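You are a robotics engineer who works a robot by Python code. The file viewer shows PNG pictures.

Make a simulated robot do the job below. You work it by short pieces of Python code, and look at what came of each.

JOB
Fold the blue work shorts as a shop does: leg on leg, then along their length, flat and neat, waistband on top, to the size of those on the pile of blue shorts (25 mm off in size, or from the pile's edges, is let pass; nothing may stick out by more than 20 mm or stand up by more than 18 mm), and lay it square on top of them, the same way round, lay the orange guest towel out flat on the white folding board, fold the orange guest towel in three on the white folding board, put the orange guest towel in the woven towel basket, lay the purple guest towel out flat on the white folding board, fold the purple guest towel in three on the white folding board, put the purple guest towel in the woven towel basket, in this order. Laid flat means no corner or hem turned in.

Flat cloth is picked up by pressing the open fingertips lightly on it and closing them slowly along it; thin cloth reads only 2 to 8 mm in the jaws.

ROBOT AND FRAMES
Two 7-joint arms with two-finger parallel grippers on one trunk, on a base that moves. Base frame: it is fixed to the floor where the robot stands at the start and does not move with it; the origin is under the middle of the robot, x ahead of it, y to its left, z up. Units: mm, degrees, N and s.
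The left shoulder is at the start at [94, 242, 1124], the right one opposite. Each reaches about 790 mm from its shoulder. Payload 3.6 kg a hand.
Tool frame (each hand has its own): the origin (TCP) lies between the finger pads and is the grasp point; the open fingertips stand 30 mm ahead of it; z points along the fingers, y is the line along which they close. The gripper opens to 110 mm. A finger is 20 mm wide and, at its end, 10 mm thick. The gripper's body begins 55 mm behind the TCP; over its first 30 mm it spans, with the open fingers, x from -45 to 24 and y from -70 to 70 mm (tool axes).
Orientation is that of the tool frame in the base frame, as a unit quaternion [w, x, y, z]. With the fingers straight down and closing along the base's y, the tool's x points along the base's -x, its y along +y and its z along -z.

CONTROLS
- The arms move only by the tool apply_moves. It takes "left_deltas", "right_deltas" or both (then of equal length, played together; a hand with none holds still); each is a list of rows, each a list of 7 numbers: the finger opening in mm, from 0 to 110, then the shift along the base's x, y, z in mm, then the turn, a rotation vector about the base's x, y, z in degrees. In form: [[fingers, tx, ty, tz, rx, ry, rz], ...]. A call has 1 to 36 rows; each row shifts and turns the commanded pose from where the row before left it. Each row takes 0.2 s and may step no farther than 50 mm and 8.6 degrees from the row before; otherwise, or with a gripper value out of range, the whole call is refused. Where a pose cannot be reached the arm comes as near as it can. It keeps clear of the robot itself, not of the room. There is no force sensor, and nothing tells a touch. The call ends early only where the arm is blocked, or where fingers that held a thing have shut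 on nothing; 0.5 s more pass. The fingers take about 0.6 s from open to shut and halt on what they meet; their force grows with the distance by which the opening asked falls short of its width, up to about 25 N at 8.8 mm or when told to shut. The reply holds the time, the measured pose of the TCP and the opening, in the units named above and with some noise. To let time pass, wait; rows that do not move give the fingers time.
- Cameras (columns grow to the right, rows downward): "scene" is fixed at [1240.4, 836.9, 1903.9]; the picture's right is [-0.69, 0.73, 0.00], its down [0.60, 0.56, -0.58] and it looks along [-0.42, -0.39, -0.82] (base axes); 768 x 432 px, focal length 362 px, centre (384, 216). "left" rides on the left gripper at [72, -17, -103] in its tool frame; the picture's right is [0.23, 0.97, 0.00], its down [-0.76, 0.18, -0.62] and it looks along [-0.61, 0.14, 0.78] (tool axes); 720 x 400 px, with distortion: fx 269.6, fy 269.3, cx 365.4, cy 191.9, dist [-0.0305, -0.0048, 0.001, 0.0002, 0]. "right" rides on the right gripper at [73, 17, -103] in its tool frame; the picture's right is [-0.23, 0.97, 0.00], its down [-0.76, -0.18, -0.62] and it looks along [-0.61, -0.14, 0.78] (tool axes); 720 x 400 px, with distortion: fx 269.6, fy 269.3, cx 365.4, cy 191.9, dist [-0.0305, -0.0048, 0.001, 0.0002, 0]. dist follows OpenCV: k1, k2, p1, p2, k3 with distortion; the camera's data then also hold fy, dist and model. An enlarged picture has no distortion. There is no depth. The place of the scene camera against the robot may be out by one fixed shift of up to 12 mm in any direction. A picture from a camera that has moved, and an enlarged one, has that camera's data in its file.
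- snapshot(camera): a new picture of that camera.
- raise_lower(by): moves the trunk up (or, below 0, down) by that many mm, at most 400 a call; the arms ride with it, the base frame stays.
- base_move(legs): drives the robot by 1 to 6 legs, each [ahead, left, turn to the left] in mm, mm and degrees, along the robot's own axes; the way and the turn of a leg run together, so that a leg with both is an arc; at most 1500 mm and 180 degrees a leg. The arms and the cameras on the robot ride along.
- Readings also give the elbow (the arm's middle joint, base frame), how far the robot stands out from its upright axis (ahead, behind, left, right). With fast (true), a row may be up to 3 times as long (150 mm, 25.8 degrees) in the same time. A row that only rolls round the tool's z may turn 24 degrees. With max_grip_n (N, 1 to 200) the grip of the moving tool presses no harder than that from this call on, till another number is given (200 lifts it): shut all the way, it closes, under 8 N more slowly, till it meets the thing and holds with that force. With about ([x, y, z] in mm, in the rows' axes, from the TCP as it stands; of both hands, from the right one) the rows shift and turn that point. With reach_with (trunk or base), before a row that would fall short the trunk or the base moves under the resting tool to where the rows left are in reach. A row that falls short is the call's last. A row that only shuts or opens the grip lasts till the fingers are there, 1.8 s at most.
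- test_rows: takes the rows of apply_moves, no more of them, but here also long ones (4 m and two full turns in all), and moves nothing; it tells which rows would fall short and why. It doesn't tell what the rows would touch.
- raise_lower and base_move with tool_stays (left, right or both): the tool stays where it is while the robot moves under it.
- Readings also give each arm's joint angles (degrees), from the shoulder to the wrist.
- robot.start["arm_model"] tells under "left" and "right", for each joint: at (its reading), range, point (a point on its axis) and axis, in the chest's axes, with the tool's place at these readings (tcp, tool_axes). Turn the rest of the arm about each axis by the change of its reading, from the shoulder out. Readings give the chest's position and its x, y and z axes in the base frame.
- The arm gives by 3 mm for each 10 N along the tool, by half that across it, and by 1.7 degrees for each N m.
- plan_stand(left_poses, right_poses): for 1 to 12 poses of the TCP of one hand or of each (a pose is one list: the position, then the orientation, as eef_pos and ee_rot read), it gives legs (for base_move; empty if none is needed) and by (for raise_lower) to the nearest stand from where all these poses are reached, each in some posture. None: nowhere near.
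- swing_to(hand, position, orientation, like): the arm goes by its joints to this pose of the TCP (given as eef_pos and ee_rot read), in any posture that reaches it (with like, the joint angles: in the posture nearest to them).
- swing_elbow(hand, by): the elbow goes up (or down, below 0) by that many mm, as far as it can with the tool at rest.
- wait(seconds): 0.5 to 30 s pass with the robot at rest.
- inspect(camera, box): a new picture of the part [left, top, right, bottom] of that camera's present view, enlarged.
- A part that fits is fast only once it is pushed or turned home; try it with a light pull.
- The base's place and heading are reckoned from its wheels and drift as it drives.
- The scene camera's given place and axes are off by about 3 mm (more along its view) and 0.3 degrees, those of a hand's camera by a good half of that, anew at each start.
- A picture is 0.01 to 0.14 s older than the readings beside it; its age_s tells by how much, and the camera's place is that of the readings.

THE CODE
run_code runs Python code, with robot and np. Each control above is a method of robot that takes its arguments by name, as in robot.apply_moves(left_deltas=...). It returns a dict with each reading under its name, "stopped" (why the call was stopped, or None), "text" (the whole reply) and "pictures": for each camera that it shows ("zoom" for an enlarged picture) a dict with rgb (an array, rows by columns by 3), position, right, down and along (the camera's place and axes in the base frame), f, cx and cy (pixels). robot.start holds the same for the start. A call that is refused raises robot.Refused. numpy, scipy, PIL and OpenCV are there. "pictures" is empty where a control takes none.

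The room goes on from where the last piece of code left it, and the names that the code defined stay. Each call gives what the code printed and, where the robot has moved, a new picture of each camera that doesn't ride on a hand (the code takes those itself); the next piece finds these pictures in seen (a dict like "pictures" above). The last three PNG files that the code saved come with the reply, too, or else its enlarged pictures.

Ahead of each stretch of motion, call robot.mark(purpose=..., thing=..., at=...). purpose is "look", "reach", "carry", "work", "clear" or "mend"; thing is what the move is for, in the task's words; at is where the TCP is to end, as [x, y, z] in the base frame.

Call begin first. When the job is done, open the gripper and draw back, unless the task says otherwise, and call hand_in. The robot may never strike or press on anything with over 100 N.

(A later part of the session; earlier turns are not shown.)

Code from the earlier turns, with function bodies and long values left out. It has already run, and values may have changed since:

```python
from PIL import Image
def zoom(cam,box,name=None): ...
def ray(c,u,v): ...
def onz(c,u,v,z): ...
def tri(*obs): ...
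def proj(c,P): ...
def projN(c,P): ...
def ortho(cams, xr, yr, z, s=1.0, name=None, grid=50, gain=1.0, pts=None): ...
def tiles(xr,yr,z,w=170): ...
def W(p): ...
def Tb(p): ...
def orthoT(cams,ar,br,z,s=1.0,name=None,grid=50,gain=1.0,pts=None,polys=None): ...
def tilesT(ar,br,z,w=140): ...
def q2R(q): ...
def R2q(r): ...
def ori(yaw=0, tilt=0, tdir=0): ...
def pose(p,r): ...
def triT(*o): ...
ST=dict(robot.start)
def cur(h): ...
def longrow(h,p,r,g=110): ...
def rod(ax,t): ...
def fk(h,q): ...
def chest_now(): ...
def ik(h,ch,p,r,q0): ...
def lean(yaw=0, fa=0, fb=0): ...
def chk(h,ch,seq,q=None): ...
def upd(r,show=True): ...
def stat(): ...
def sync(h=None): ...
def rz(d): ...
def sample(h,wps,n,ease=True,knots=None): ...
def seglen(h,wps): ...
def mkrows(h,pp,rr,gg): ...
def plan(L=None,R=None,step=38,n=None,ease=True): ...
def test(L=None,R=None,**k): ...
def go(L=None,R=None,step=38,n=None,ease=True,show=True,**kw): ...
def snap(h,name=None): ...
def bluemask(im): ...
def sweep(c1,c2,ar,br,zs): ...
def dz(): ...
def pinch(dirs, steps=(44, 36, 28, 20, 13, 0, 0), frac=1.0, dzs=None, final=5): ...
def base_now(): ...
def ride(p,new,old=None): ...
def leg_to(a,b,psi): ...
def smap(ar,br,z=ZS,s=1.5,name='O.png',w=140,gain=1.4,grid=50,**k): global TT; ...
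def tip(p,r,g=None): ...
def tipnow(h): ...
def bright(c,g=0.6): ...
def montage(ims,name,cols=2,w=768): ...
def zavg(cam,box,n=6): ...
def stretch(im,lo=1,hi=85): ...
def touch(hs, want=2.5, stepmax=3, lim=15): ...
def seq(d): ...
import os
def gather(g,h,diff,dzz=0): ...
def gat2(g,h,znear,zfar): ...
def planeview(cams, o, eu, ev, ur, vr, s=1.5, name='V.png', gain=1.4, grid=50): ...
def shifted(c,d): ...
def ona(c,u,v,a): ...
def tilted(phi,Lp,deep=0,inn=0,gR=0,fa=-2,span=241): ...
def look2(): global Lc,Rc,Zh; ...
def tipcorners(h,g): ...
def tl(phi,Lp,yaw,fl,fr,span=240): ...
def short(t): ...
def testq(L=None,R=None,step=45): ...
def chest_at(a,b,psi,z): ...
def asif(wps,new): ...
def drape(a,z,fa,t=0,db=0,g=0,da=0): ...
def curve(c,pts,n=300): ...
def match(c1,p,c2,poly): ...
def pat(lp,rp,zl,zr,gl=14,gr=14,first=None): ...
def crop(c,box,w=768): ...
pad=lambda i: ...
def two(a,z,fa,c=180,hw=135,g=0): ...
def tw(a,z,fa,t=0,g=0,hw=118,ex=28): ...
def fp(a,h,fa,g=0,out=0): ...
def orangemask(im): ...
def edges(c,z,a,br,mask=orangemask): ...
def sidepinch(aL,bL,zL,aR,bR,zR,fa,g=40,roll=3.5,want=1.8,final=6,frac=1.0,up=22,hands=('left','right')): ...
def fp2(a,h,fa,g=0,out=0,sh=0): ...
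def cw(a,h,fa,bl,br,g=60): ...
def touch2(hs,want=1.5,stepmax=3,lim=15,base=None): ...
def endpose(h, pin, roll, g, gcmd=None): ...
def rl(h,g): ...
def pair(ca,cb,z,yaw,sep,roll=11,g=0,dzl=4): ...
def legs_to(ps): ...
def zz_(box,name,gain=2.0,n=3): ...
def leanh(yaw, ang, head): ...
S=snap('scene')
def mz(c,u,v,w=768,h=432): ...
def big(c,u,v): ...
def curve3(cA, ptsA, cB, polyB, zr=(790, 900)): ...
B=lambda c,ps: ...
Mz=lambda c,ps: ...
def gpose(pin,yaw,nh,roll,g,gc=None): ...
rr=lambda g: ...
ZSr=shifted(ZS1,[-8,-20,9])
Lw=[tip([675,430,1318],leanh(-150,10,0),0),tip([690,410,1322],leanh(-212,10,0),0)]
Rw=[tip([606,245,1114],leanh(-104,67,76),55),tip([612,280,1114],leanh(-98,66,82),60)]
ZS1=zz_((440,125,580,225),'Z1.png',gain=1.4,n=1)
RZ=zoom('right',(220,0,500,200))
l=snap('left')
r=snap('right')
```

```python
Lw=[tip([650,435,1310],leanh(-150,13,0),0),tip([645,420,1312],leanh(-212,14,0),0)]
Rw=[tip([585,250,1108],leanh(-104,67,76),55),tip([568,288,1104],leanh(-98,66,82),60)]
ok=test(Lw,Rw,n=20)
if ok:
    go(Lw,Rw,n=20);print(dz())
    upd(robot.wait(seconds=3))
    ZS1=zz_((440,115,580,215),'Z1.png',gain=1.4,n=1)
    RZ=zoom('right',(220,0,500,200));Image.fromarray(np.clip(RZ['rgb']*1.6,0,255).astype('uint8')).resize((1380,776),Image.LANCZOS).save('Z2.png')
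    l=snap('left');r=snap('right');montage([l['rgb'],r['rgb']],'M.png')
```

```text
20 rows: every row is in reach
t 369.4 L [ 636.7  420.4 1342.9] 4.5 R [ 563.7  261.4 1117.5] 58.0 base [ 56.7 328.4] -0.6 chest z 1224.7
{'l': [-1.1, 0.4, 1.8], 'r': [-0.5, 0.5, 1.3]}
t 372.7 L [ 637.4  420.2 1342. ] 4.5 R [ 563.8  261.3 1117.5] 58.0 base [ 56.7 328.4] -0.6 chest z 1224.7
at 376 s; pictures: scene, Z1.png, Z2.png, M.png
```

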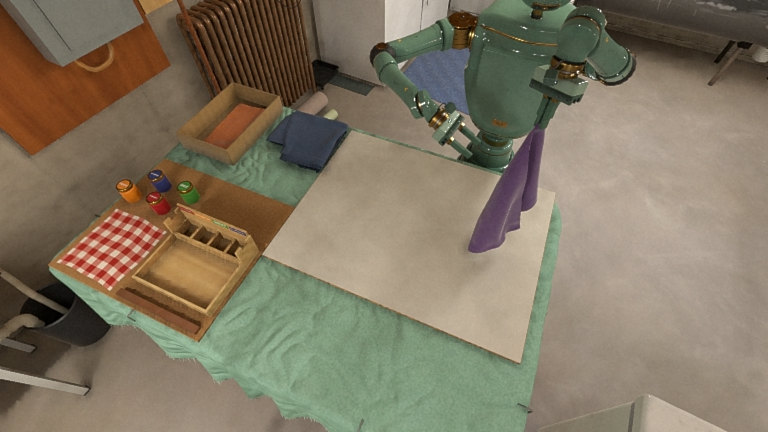

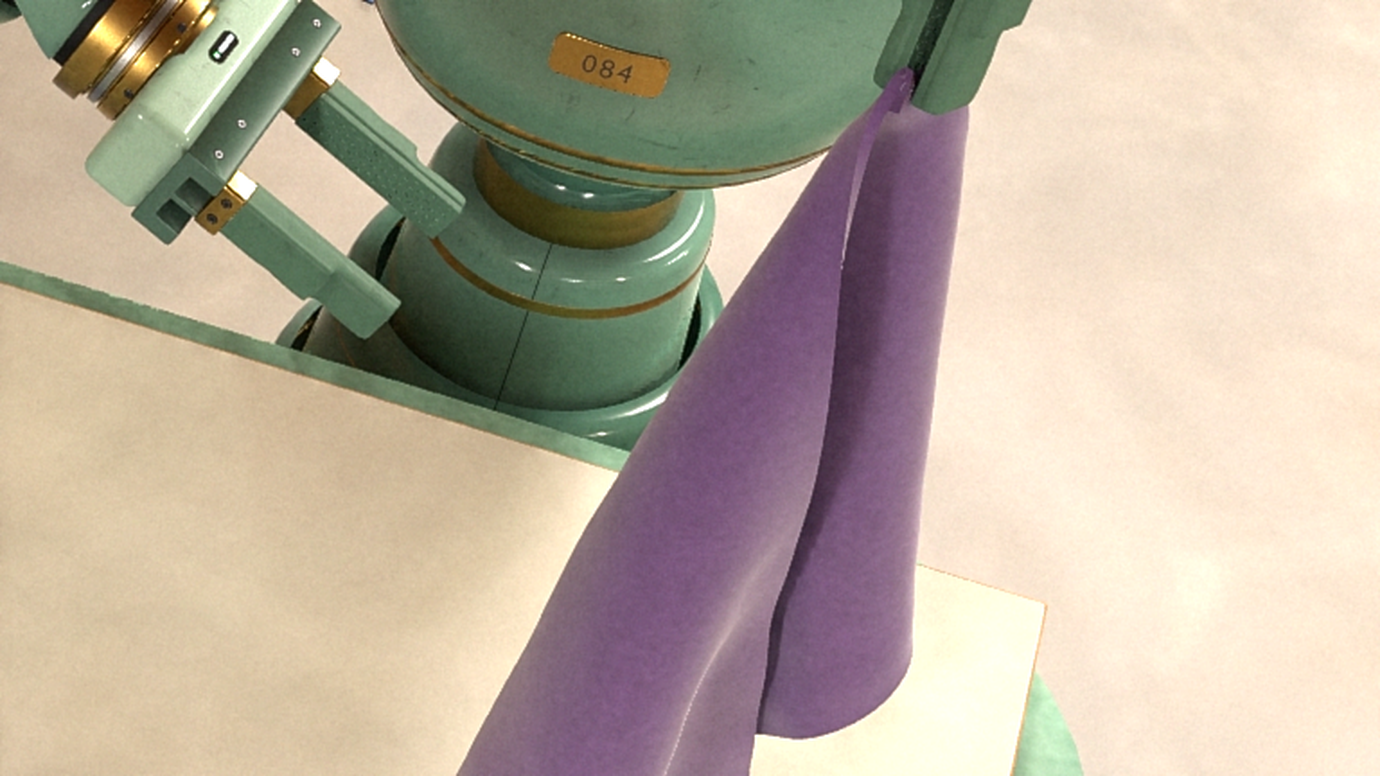

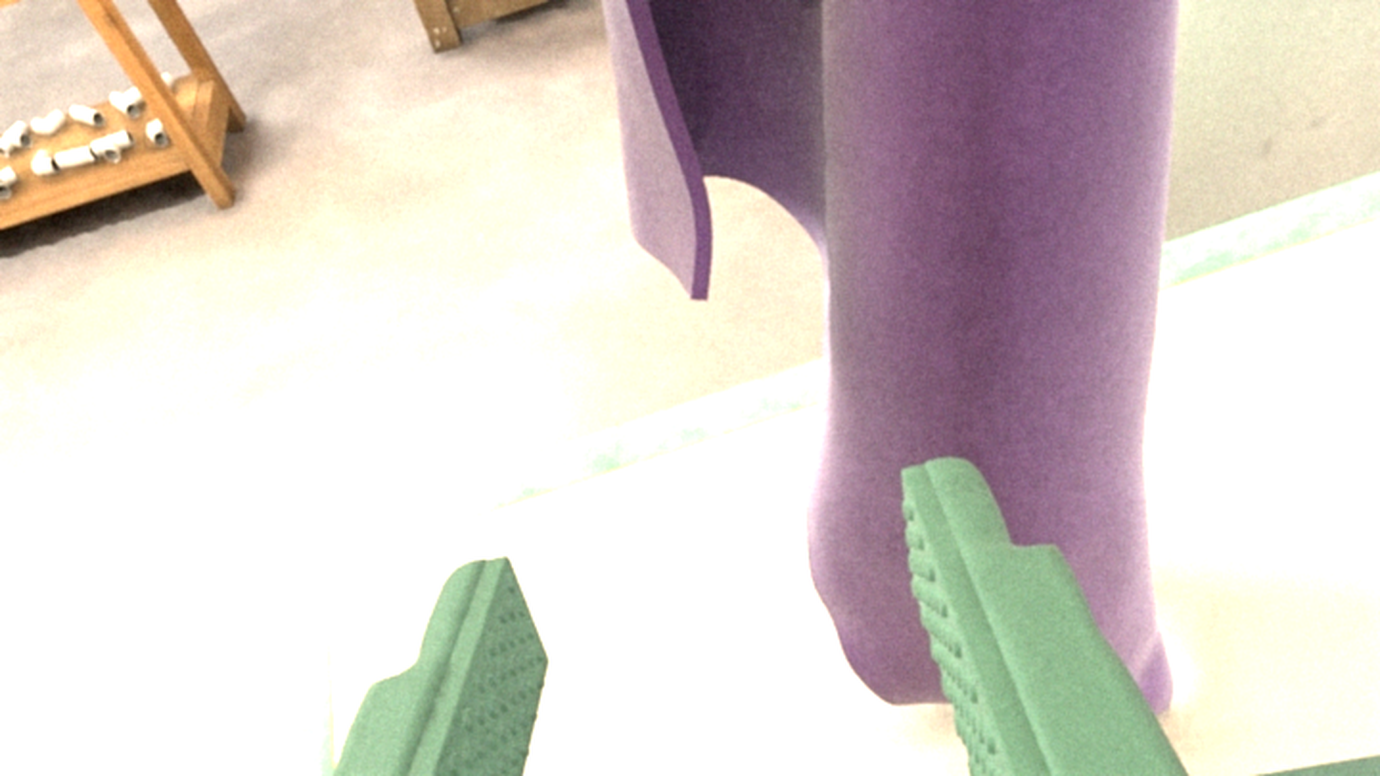

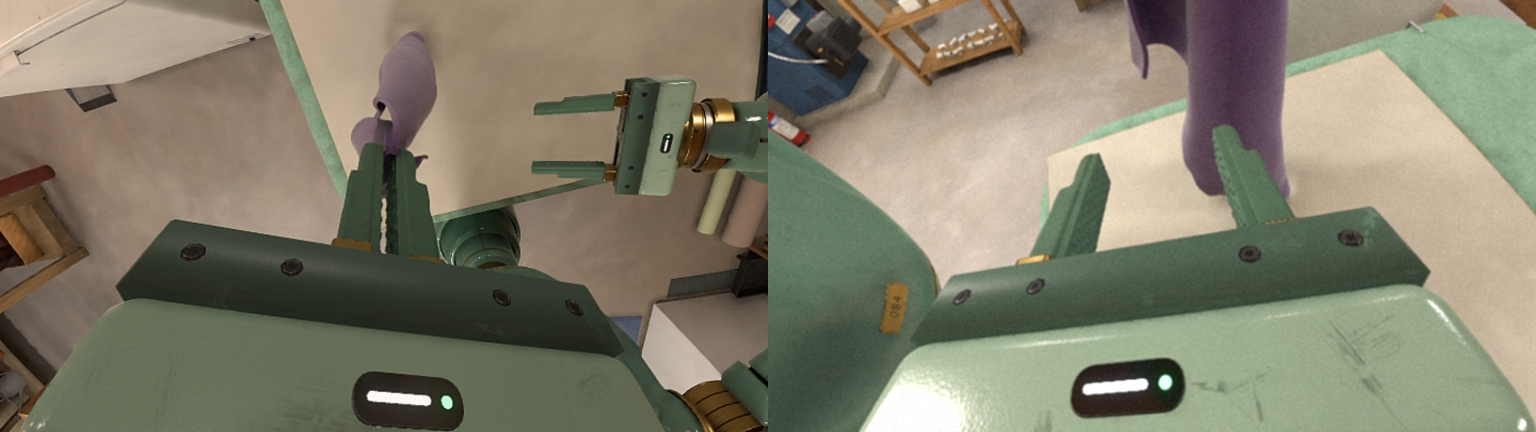

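```python
ims=[];Ls=[];Rs=[]
for i in range(3):
    a_=zoom('left',(340,60,560,180));b_=zoom('right',(290,0,450,100));Ls.append(a_);Rs.append(b_);ims+=[np.clip(a_['rgb']*1.5,0,255).astype('uint8'),np.clip(b_['rgb']*1.4,0,255).astype('uint8')]
montage(ims,'M.png')
p,rt=cur('right');M_=rt.as_matrix()
tips=np.array([p+30*M_[:,2]+s_*34*M_[:,1] for s_ in(1,-1)]);print(Tb(tips[0]),Tb(tips[1]))
u,v=projN(Ls[0],tips);print(u*768/720,v*432/Ls[0]['rgb'].shape[0])
```

```text
[ 601.4  283.6 1105.5] [ 534.   293.2 1105.2]
[532.  528.2] [156.9 341.4]
at 376 s; pictures: M.png
```

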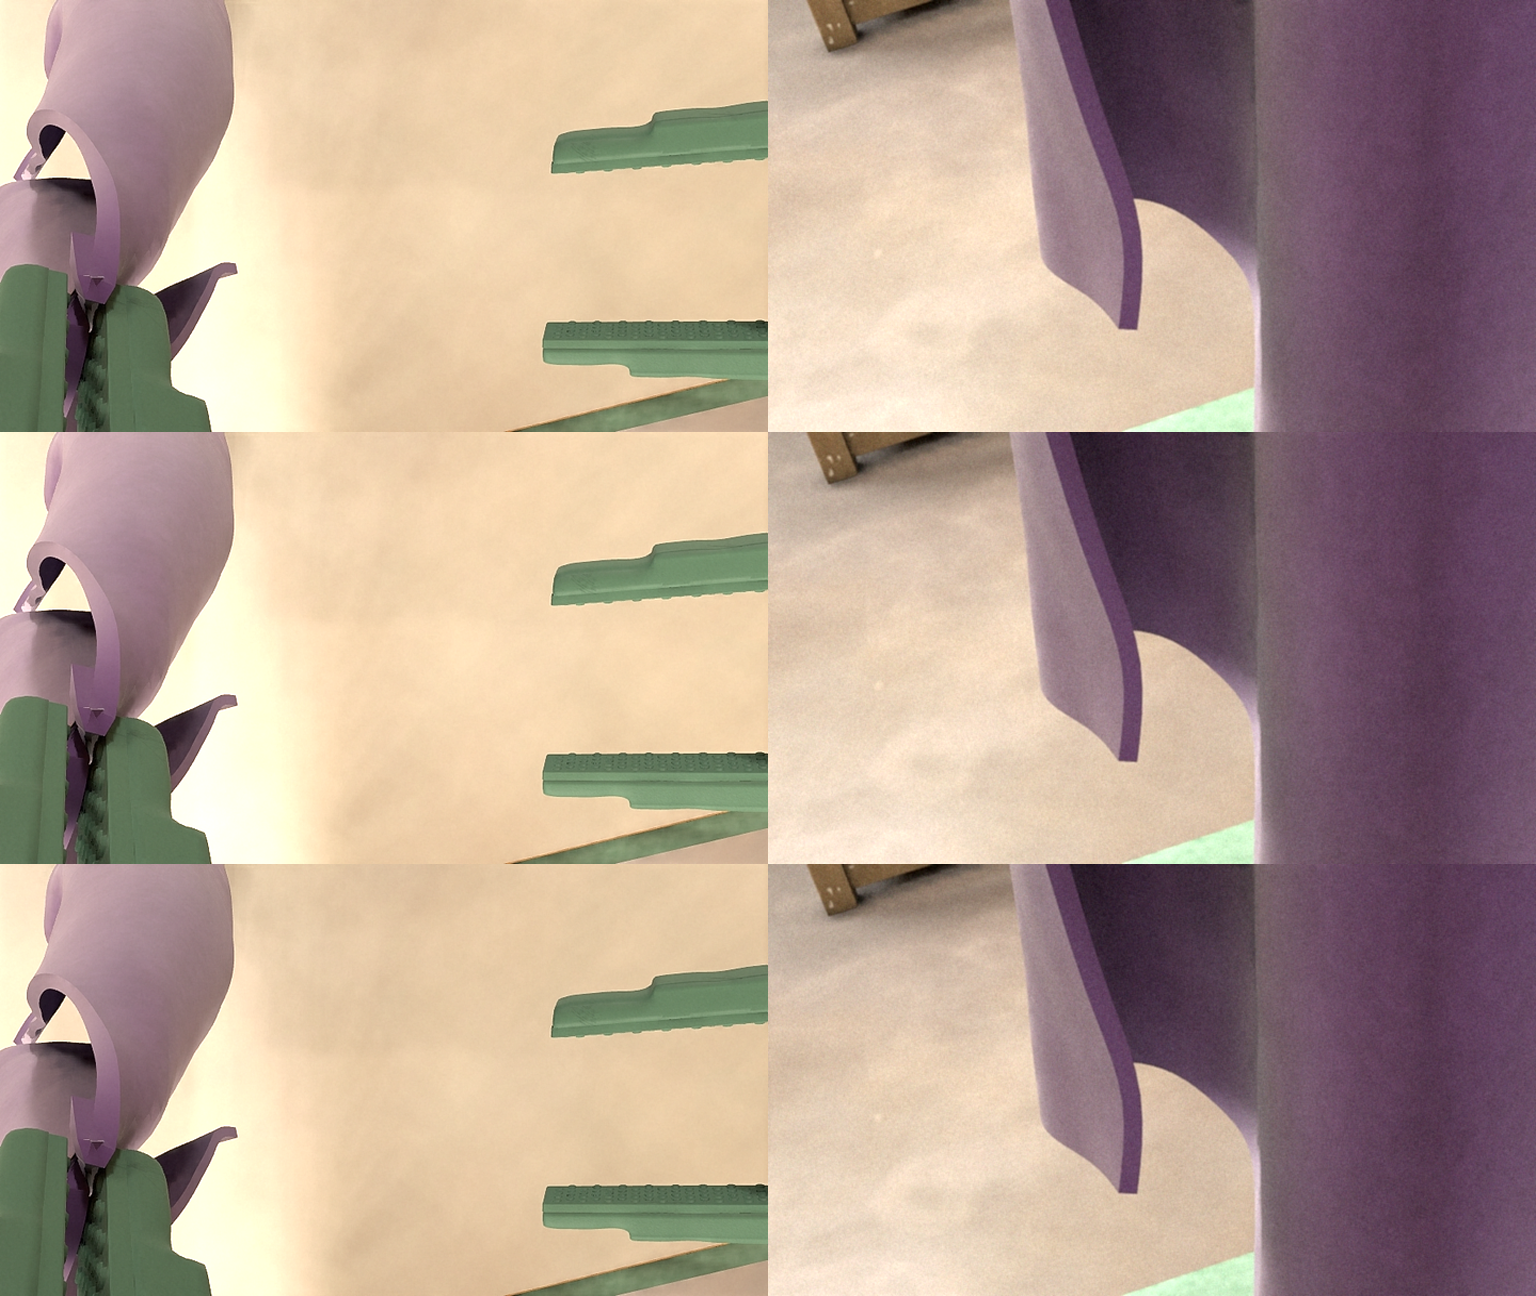

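```python
La=shifted(Ls[2],[1.5,7,-4]);Ra=Rs[2]
u,v=projN(La,tips);print(u*768/720,v*432/La['rgb'].shape[0])
print('C2',triT(mz(La,236,268),mz(Ra,1128-768,329)))
print('short\n',curve3(Ra,Mz(Ra,[(364,290),(364,240),(355,190),(335,130),(312,60),(292,5)]),La,Mz(La,[(236,268),(224,270),(212,285),(195,322),(175,360),(160,390)]),zr=(1040,1170)))
print('long\n',curve3(La,Mz(La,[(220,265),(195,277),(160,293)]),Ra,Mz(Ra,[(352,329),(340,305),(320,287),(290,268),(276,255)]),zr=(1000,1100)))
for pt in [(488,100),(488,200),(490,290)]:
    print([Tb(onz(*mz(Ra,*pt),z)).round() for z in(1080,1060,1040)])
```

```text
[557.5 551.6] [156.1 343. ]
C2 (array([ 585.3,  399.9, 1062.2]), [1.3, 1.3])
short
 [[ 587.3  406.5 1066.5    0.6]
 [ 589.8  406.7 1077.5    0.5]
 [ 590.4  408.9 1087.     0.4]
 [ 589.5  412.6 1097.5    0.9]
 [ 588.5  415.5 1109.5    0.3]
 [ 587.5  418.4 1118.     1. ]]
long
 [[ 588.4  405.7 1056.    25.3]
 [ 584.8  417.6 1048.5    6.8]
 [ 581.9  434.6 1045.5    0.3]]
[array([ 625.,  433., 1080.]), array([ 632.,  466., 1060.]), array([ 640.,  499., 1040.])]
[array([ 616.,  402., 1080.]), array([ 622.,  430., 1060.]), array([ 628.,  459., 1040.])]
[array([ 609.,  376., 1080.]), array([ 614.,  401., 1060.]), array([ 619.,  426., 1040.])]
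at 376 s; pictures: none, as the robot has not moved
```

```python
robot.mark(purpose='reach',thing='purple guest towel',at=W([586,400,1085]).tolist())
Rr=leanh(-92,68,88)
Rw=[tip([584,365,1098],leanh(-94,67,86),38),tip([586.5,427,1074],Rr,32)]
if test(None,Rw,step=24):
    go(None,Rw,step=24);print(dz())
    r=snap('right');rz_=zoom('right',(250,20,490,220));lz=zoom('left',(340,60,560,180))
    montage([np.clip(x['rgb']*1.5,0,255).astype('uint8') for x in (rz_,lz)],'M.png')
```

```text
7 rows: every row is in reach
t 377.8 L [ 637.6  420.6 1342. ] 4.5 R [ 584.9  400.7 1086. ] 33.0 base [ 56.7 328.4] -0.6 chest z 1224.3
{'l': [-0.1, 0.6, 0.9], 'r': [-0.6, 1.5, 0.8]}
at 379 s; pictures: scene, M.png
```

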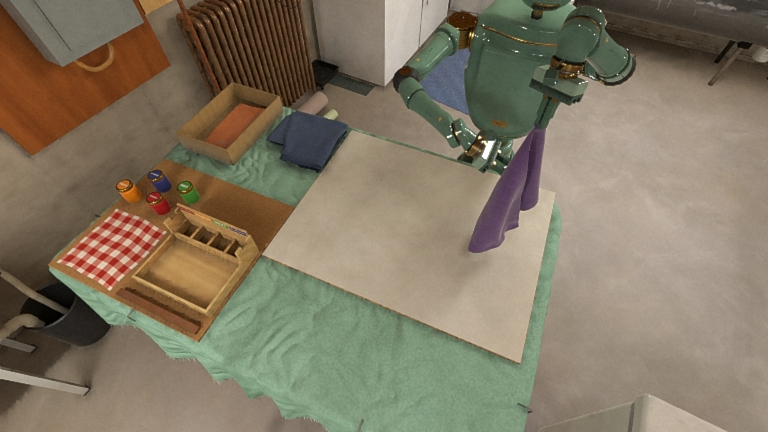

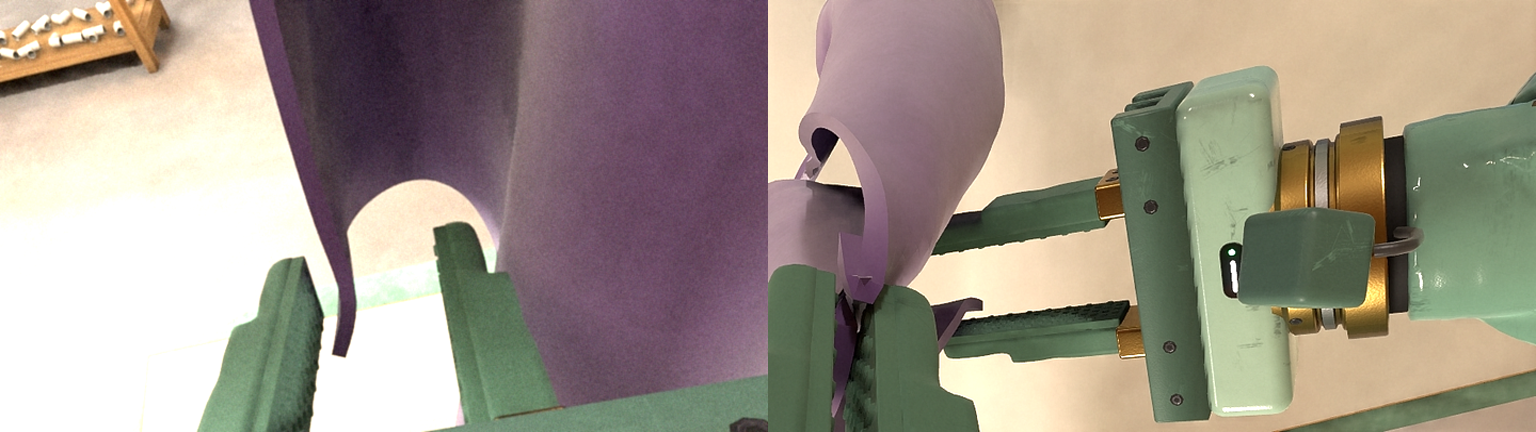

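```python
seq({'right':[tip([584,431,1072],Rr,22),tip([582,432,1072],Rr,13),tip([582,432,1072],Rr,0),tip([582,432,1072],Rr,0)]});print(dz())
r=snap('right');rz_=zoom('right',(250,20,490,220));lz=zoom('left',(340,60,560,180))
montage([np.clip(x['rgb']*1.5,0,255).astype('uint8') for x in (rz_,lz)],'M.png')
```

```text
t 379.7 L [ 637.4  420.3 1342. ] 4.5 R [ 580.2  404.9 1084. ] 3.1 base [ 56.7 328.3] -0.6 chest z 1224.3
{'l': [-0.3, 0.3, 0.9], 'r': [-0.8, 0.7, 0.8]}
at 380 s; pictures: scene, M.png
```

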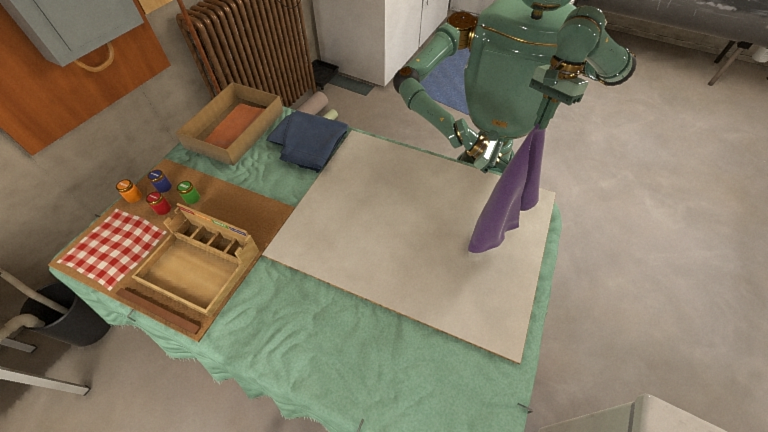

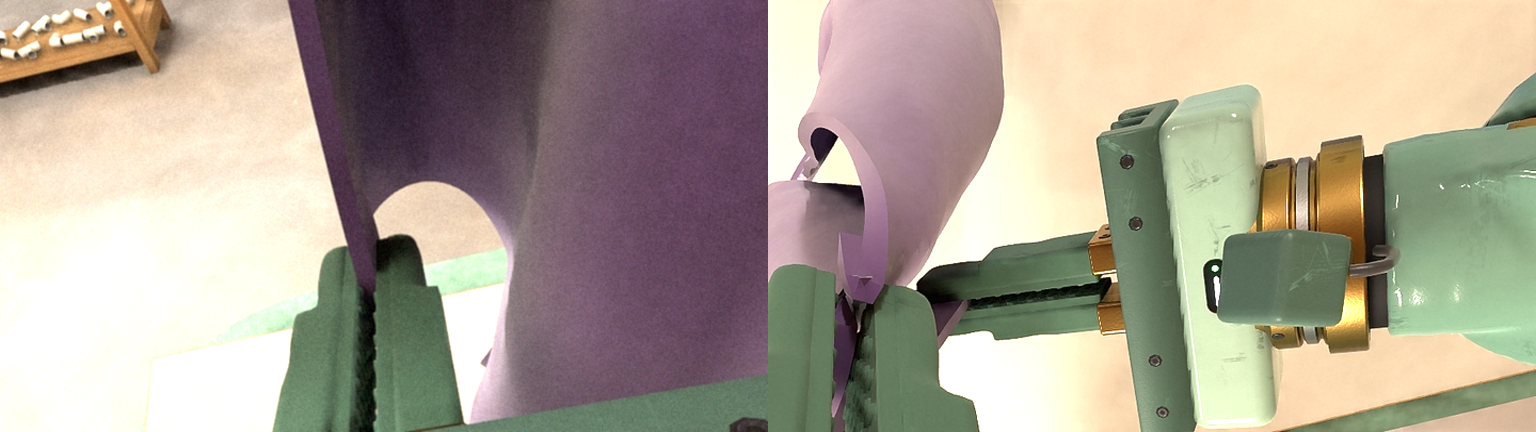

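```python
robot.mark(purpose='work',thing='purple guest towel',at=W([636,213,1335]).tolist())
Lw=[];Rw=[]
for f,ph in [(0.25,22),(0.5,45),(0.75,68),(1,90)]:
    lt=np.array([645-5*f,420+30*f,1312-2*f]);yaw=-212+122*min(1,f*1.1)
    Lw.append(tip(lt,leanh(yaw,14,0),0))
    da=-63*(1-f)**1.5-3;rad=np.sqrt((238 if f<1 else 243)**2-da**2)
    rt=lt+[da,7-rad*np.sin(np.radians(ph)),-4-rad*np.cos(np.radians(ph))]
    Rw.append(tip(rt,lean(0,14*f,0)*lean(0,0,0).inv()*leanh(-90,68*(1-f),90),0));print(rt.round())
ok=test(Lw,Rw,n=22)
if ok:
    go(Lw,Rw,n=22);print(dz())
    upd(robot.wait(seconds=1.5))
    z=zoom('scene',(400,70,620,280),'Z.png')
    l=snap('left');r=snap('right');montage([l['rgb'],r['rgb']],'M.png')
```

```text
[ 600.  347. 1091.]
[ 617.  275. 1140.]
[ 630.  229. 1217.]
[ 637.  214. 1306.]
22 rows: every row is in reach
t 385.1 L [ 631.8  450.1 1340.3] 4.5 R [ 628.5  214.7 1336.3] 3.1 base [ 56.7 328.3] -0.6 chest z 1225.2
{'l': [-1.0, 0.1, 1.2], 'r': [-1.2, 0.7, 1.2]}
t 386.9 L [ 631.9  450.1 1340.2] 4.5 R [ 628.6  214.8 1336.1] 3.1 base [ 56.7 328.3] -0.6 chest z 1225.2
at 388 s; pictures: scene, Z.png, M.png
```

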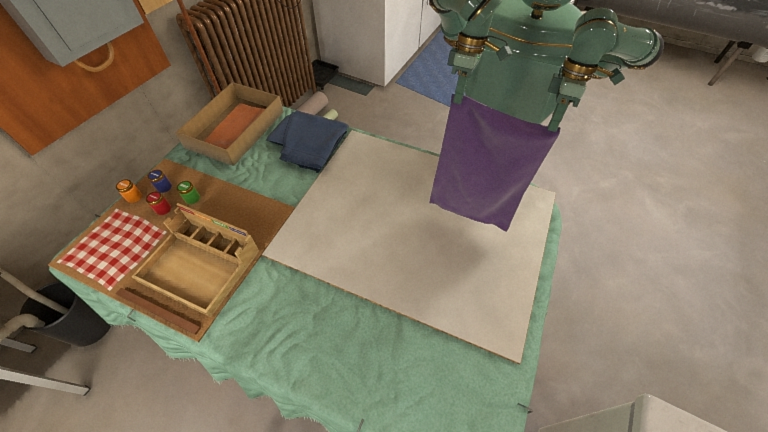

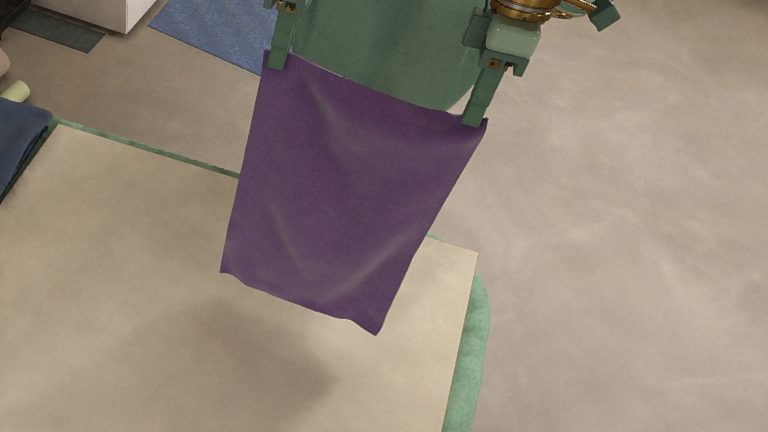

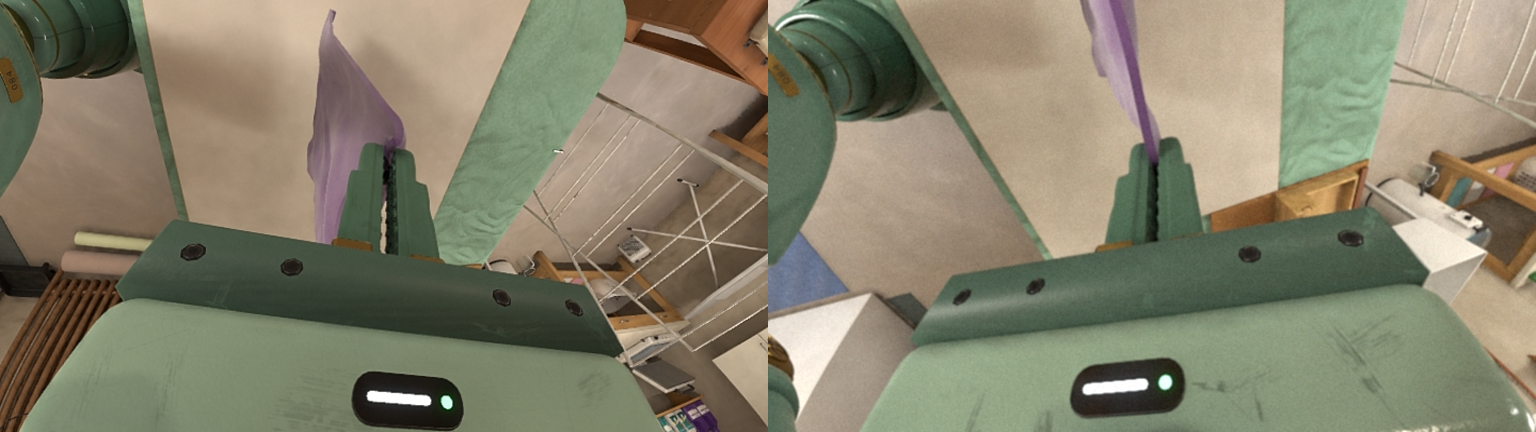

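```python
z=zoom('scene',(400,70,620,280))
planeview([z],[648,0,0],[0,1,0],[0,0,1],(150,560),(760,1360),s=1.5,name='V.png',gain=1.3)
print('tw' in globals()); print(Tb(ST['left_elbow']),Tb(ST['right_elbow']),ST['left_joint angles'],ST['right_joint angles'])
```

```text
True
[ 369.3  603.5 1407. ] [ 347.8   69.4 1431.9] [133.9, 11.9, -100.7, 50.2, 154.5, -124.7, -8.1] [141.0, 7.3, -119.6, 49.7, -88.3, 112.7, -92.3]
at 388 s; pictures: V.png
```

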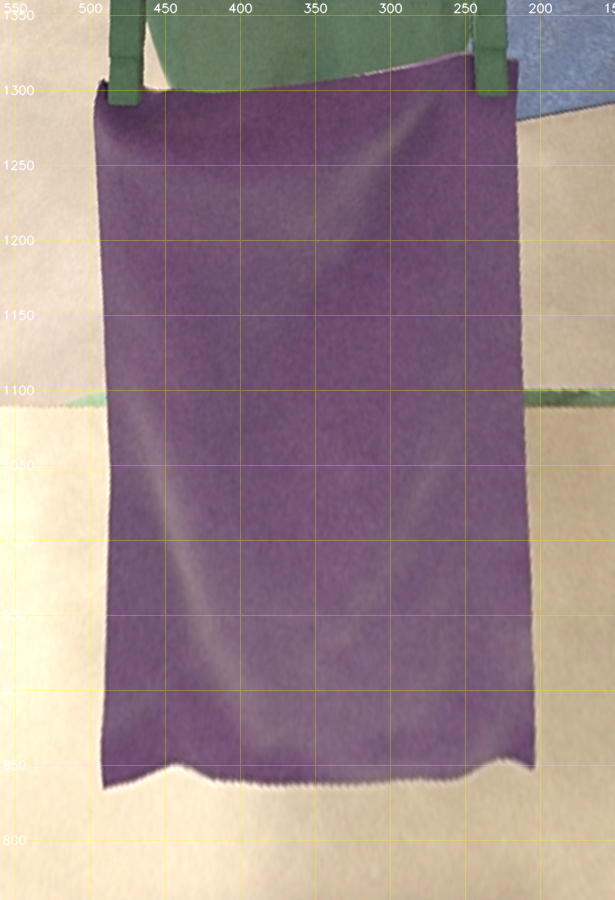

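```python
cb=332
def tw2(a,z,fa,g=0,hw=118.5): return tip([a,cb+hw,z],lean(-90,fa,0),g),tip([a-2,cb-hw,z-6],lean(-90,fa,0),g)
A1=[tw2(750,1310,42),tw2(848,1280,60)]
A2=[tw2(848,1255,60),tw2(824,1225,57),tw2(785,1188,51),tw2(640,1047,32),tw2(482,892,19),tw2(418,830,16),tw2(404,817,15)]
w=A1+A2
test([x[0] for x in w],[x[1] for x in w],step=30)
```

```text
30 rows: every row is in reach
at 388 s; pictures: scene
```

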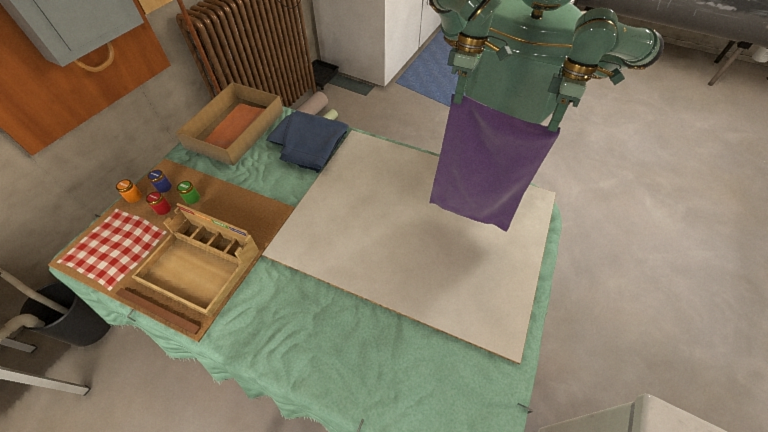

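```python
robot.mark(purpose='work',thing='purple guest towel',at=W([396,450,846]).tolist())
go([x[0] for x in A1],[x[1] for x in A1],n=12);print(dz())
z=zoom('scene',(400,130,640,340),'Z.png')
l=snap('left');r=snap('right');montage([l['rgb'],r['rgb']],'M.png')
```

```text
t 390.8 L [ 821.5  450.6 1295.8] 4.5 R [ 819.6  214.1 1290.2] 3.1 base [ 56.7 328.3] -0.6 chest z 1225.5
{'l': [-0.5, 0.1, 0.8], 'r': [-0.5, 0.6, 1.2]}
at 393 s; pictures: scene, Z.png, M.png
```

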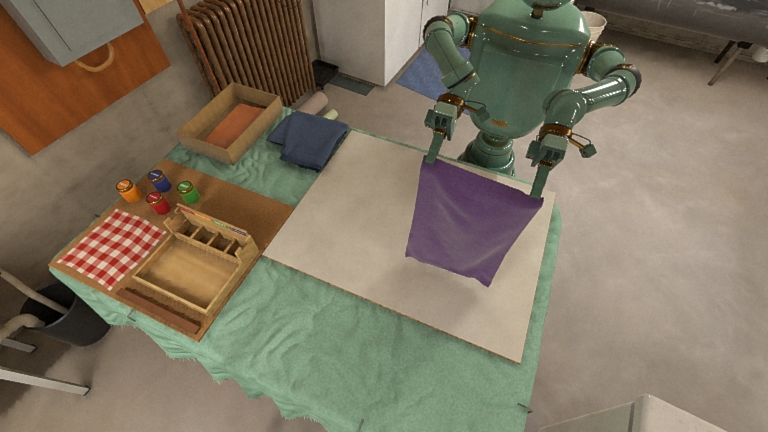

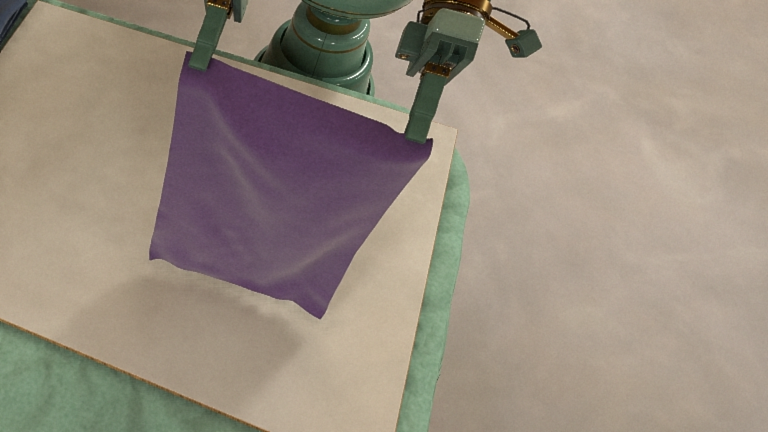

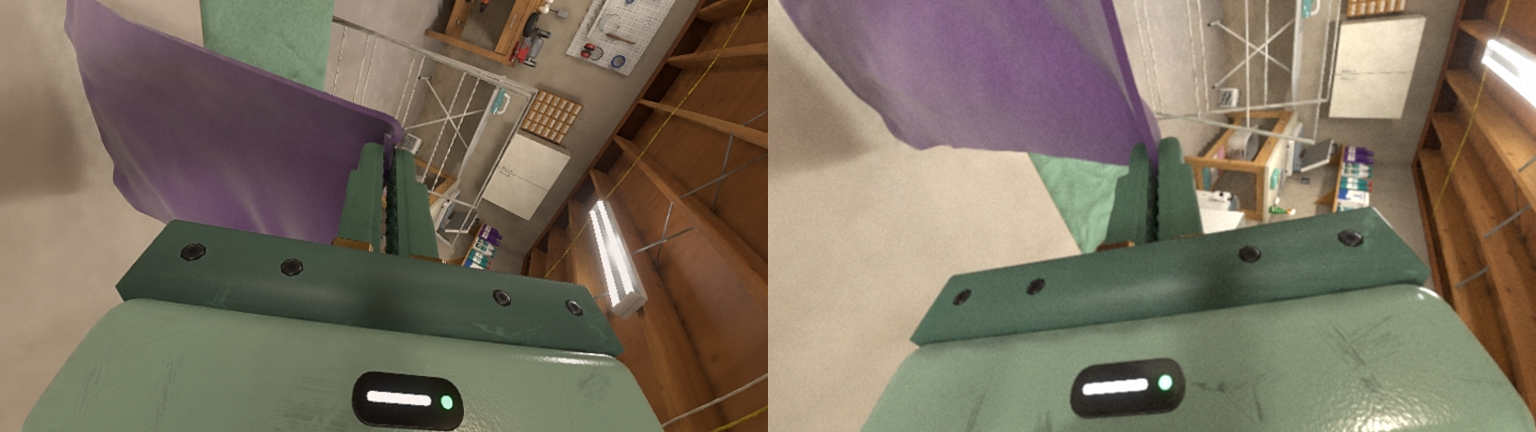

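```python
w=A2[:4]
go([x[0] for x in w],[x[1] for x in w],step=24);print(dz())
z=zoom('scene',(380,130,620,340),'Z.png')
smap((550,950),(130,560),z=796,s=1.8,gain=1.3)
```

```text
t 398.4 L [ 623.8  450.7 1073.1] 4.5 R [ 621.9  214.2 1067.5] 3.1 base [ 56.7 328.4] -0.6 chest z 1224.7
{'l': [-0.3, 0.2, 0.7], 'r': [-0.2, 0.7, 1.1]}
at 400 s; pictures: scene, Z.png, O.png
```

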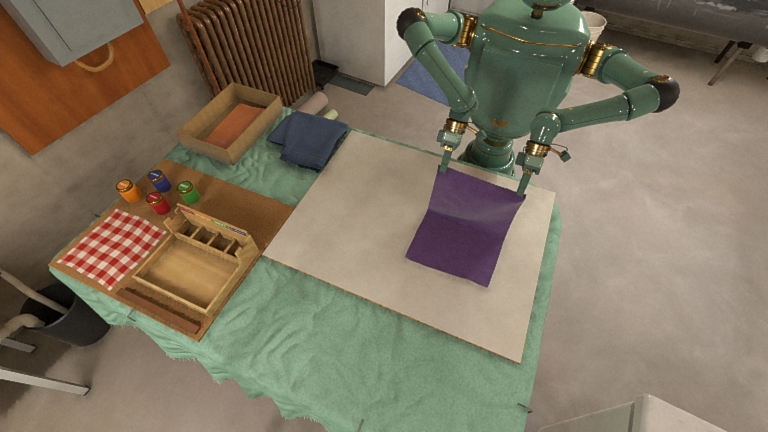

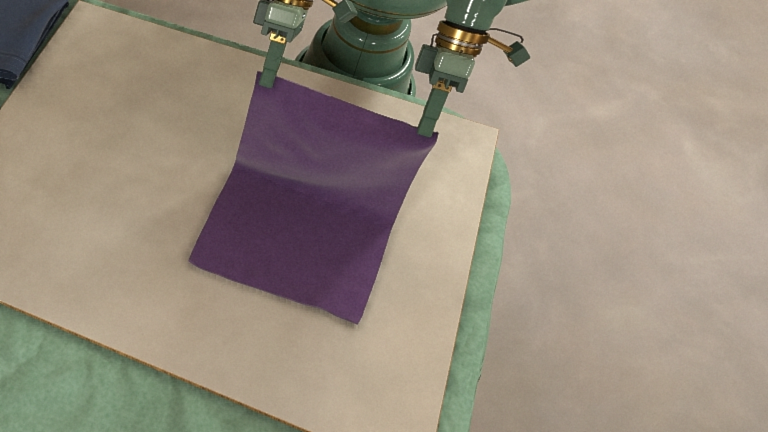

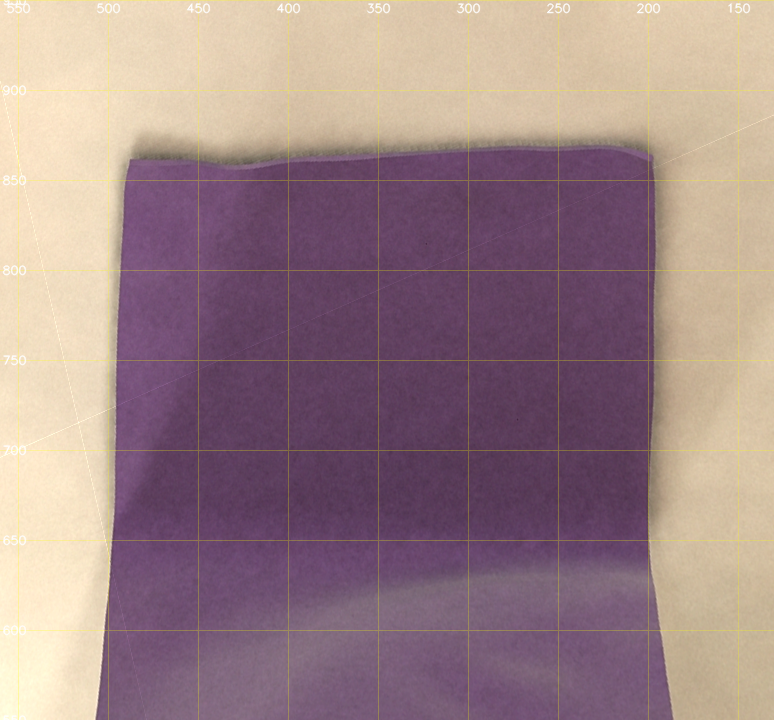

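```python
w=A2[4:]
REL=[tw2(402,818,13,14),tw2(396,819,10,24),tw2(378,820,6,24),tw2(368,835,3,28),tw2(385,900,2,40)]
if test([x[0] for x in w+REL],[x[1] for x in w+REL],step=24):
    go([x[0] for x in w],[x[1] for x in w],step=26);print(dz())
    z=zoom('scene',(380,130,620,340),'Z.png')
    l=snap('left');r=snap('right');montage([l['rgb'],r['rgb']],'M.png')
    smap((320,920),(130,560),z=796,s=1.6,gain=1.3)
```

```text
20 rows: every row is in reach
t 403.2 L [396.  450.5 846.8] 4.2 R [394.  215.1 842.5] 3.4 base [ 56.8 328.4] -0.6 chest z 1225.1
{'l': [-0.2, 0.0, 0.8], 'r': [-0.2, 1.6, 2.5]}
at 403 s; pictures: scene, Z.png, M.png, O.png
```

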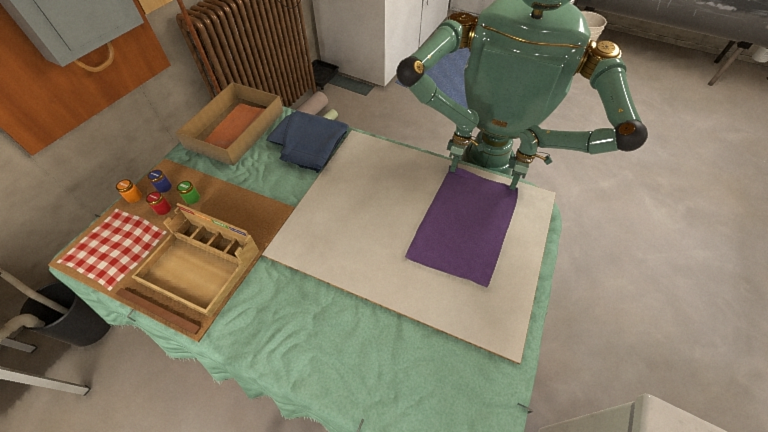

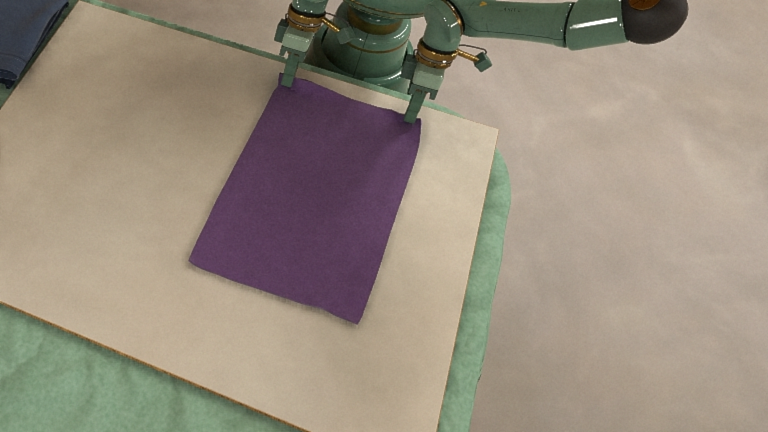

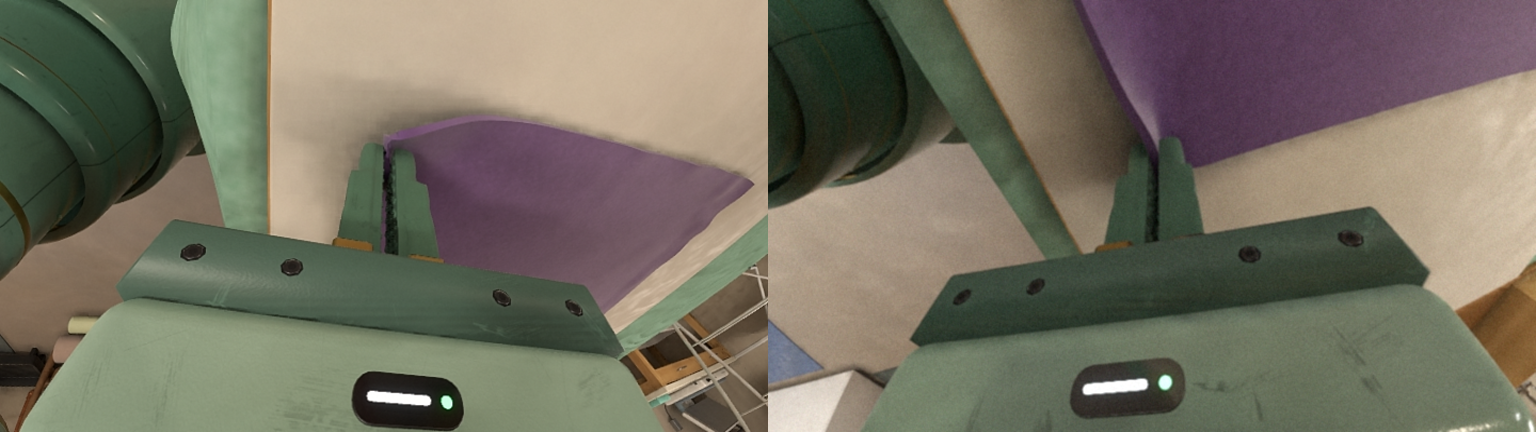

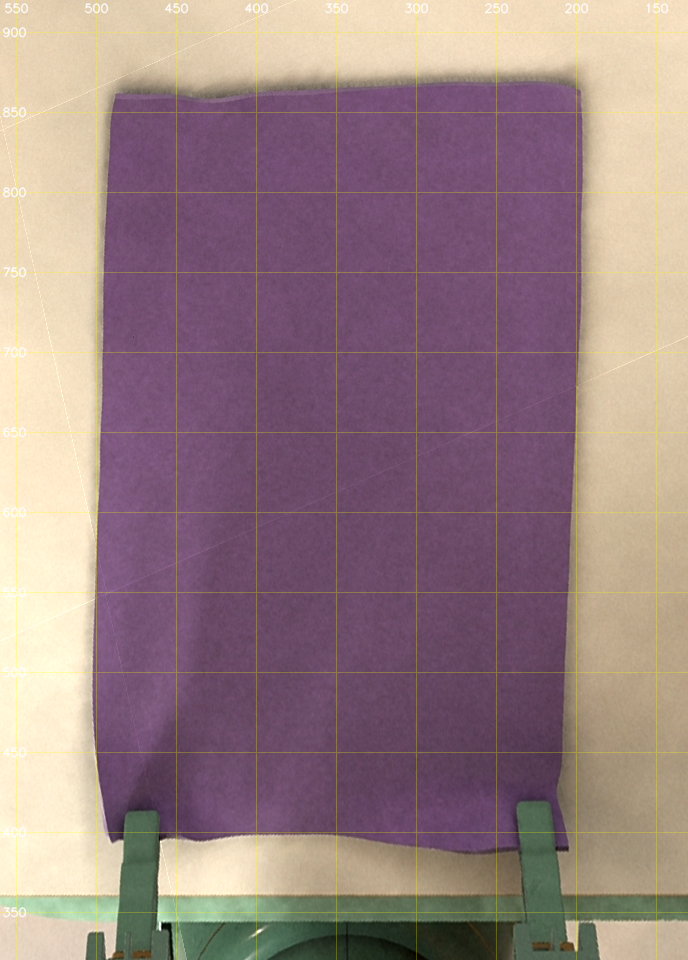

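```python
def tw3(a,z,fa,g=0,hw=118.5): return tip([a,cb+hw,z],lean(-90,fa,0),g),tip([a-2,cb-hw,z-4],lean(-90,fa,0),g)
REL=[tw3(401,818,13,14),tw3(396,819,10,24),tw3(378,820,6,24),tw3(368,836,3,28),tw3(400,900,4,40)]
robot.mark(purpose='clear',thing='purple guest towel',at=W([398,450,930]).tolist())
seq({'left':[x[0] for x in REL[:2]],'right':[x[1] for x in REL[:2]]})
go([x[0] for x in REL[2:]],[x[1] for x in REL[2:]],step=18);print(dz())
z=zoom('scene',(380,130,620,340),'Z.png')
l=snap('left');r=snap('right');montage([l['rgb'],r['rgb']],'M.png')
smap((320,920),(130,560),z=796,s=1.6,gain=1.3)
```

```text
t 404.3 L [390.1 450.8 849.8] 24.4 R [387.3 214.  845.8] 24.1 base [ 56.7 328.3] -0.6 chest z 1224.9
t 406.2 L [397.2 451.2 930.9] 39.5 R [395.5 215.  927. ] 40.3 base [ 56.7 328.3] -0.6 chest z 1224.8
{'l': [-0.7, 0.7, 1.0], 'r': [-0.5, 1.5, 1.1]}
at 406 s; pictures: scene, Z.png, M.png, O.png
```

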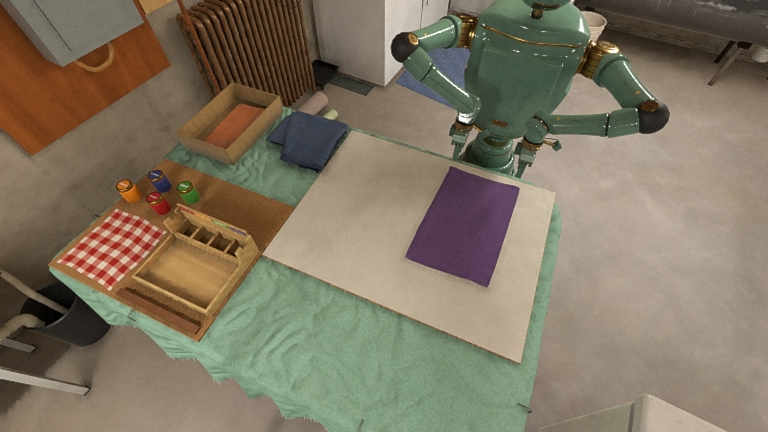

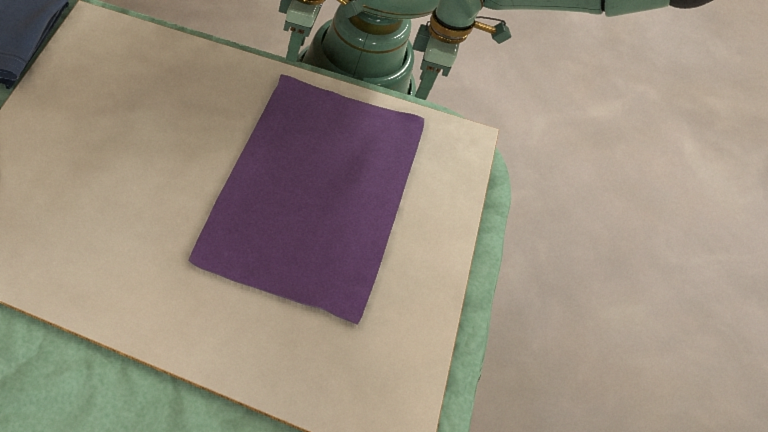

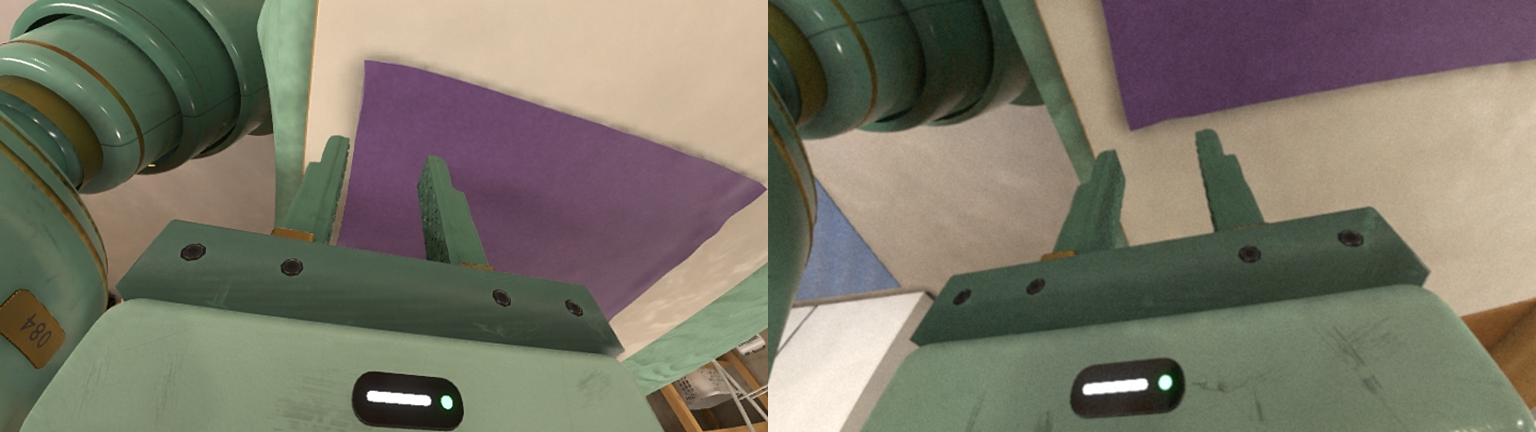

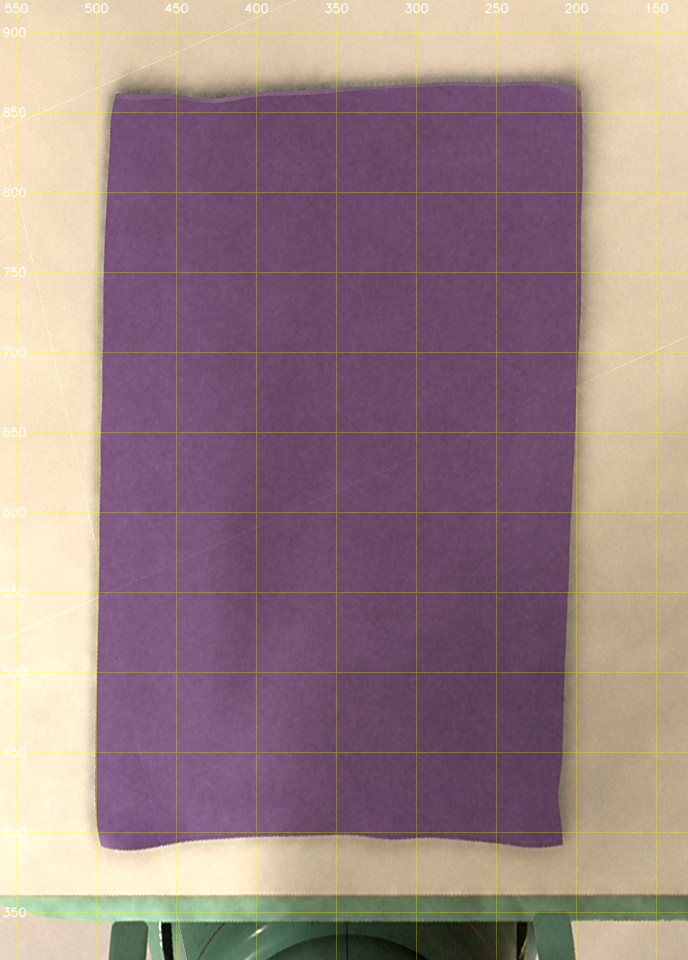

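```python
upd(robot.wait(seconds=2))
ims=[]
for a_,b_ in[(863,198),(861,488),(392,209),(390,498)]:
    u,v=projN(S,W([a_,b_,796])[None]);u=u[0];v=v[0]
    ims.append(np.clip(zoom('scene',(u-32,v-18,u+32,v+18))['rgb']*1.4,0,255).astype('uint8'))
montage(ims,'M.png')
orthoT([l],(340,900),(300,520),812,1.6,'OL.png',grid=20,gain=1.3)
orthoT([r],(340,900),(120,340),806,1.6,'OR.png',grid=20,gain=1.3)
a_=[np.array(Image.open(x)) for x in('OL.png','OR.png')];Image.fromarray(np.hstack(a_)).save('O.png');[os.remove(x) for x in('OL.png','OR.png')]
```

```text
t 408.2 L [397.4 451.  931.4] 39.5 R [394.8 214.3 927.6] 40.3 base [ 56.7 328.4] -0.6 chest z 1224.9
at 408 s; pictures: scene, M.png, O.png
```

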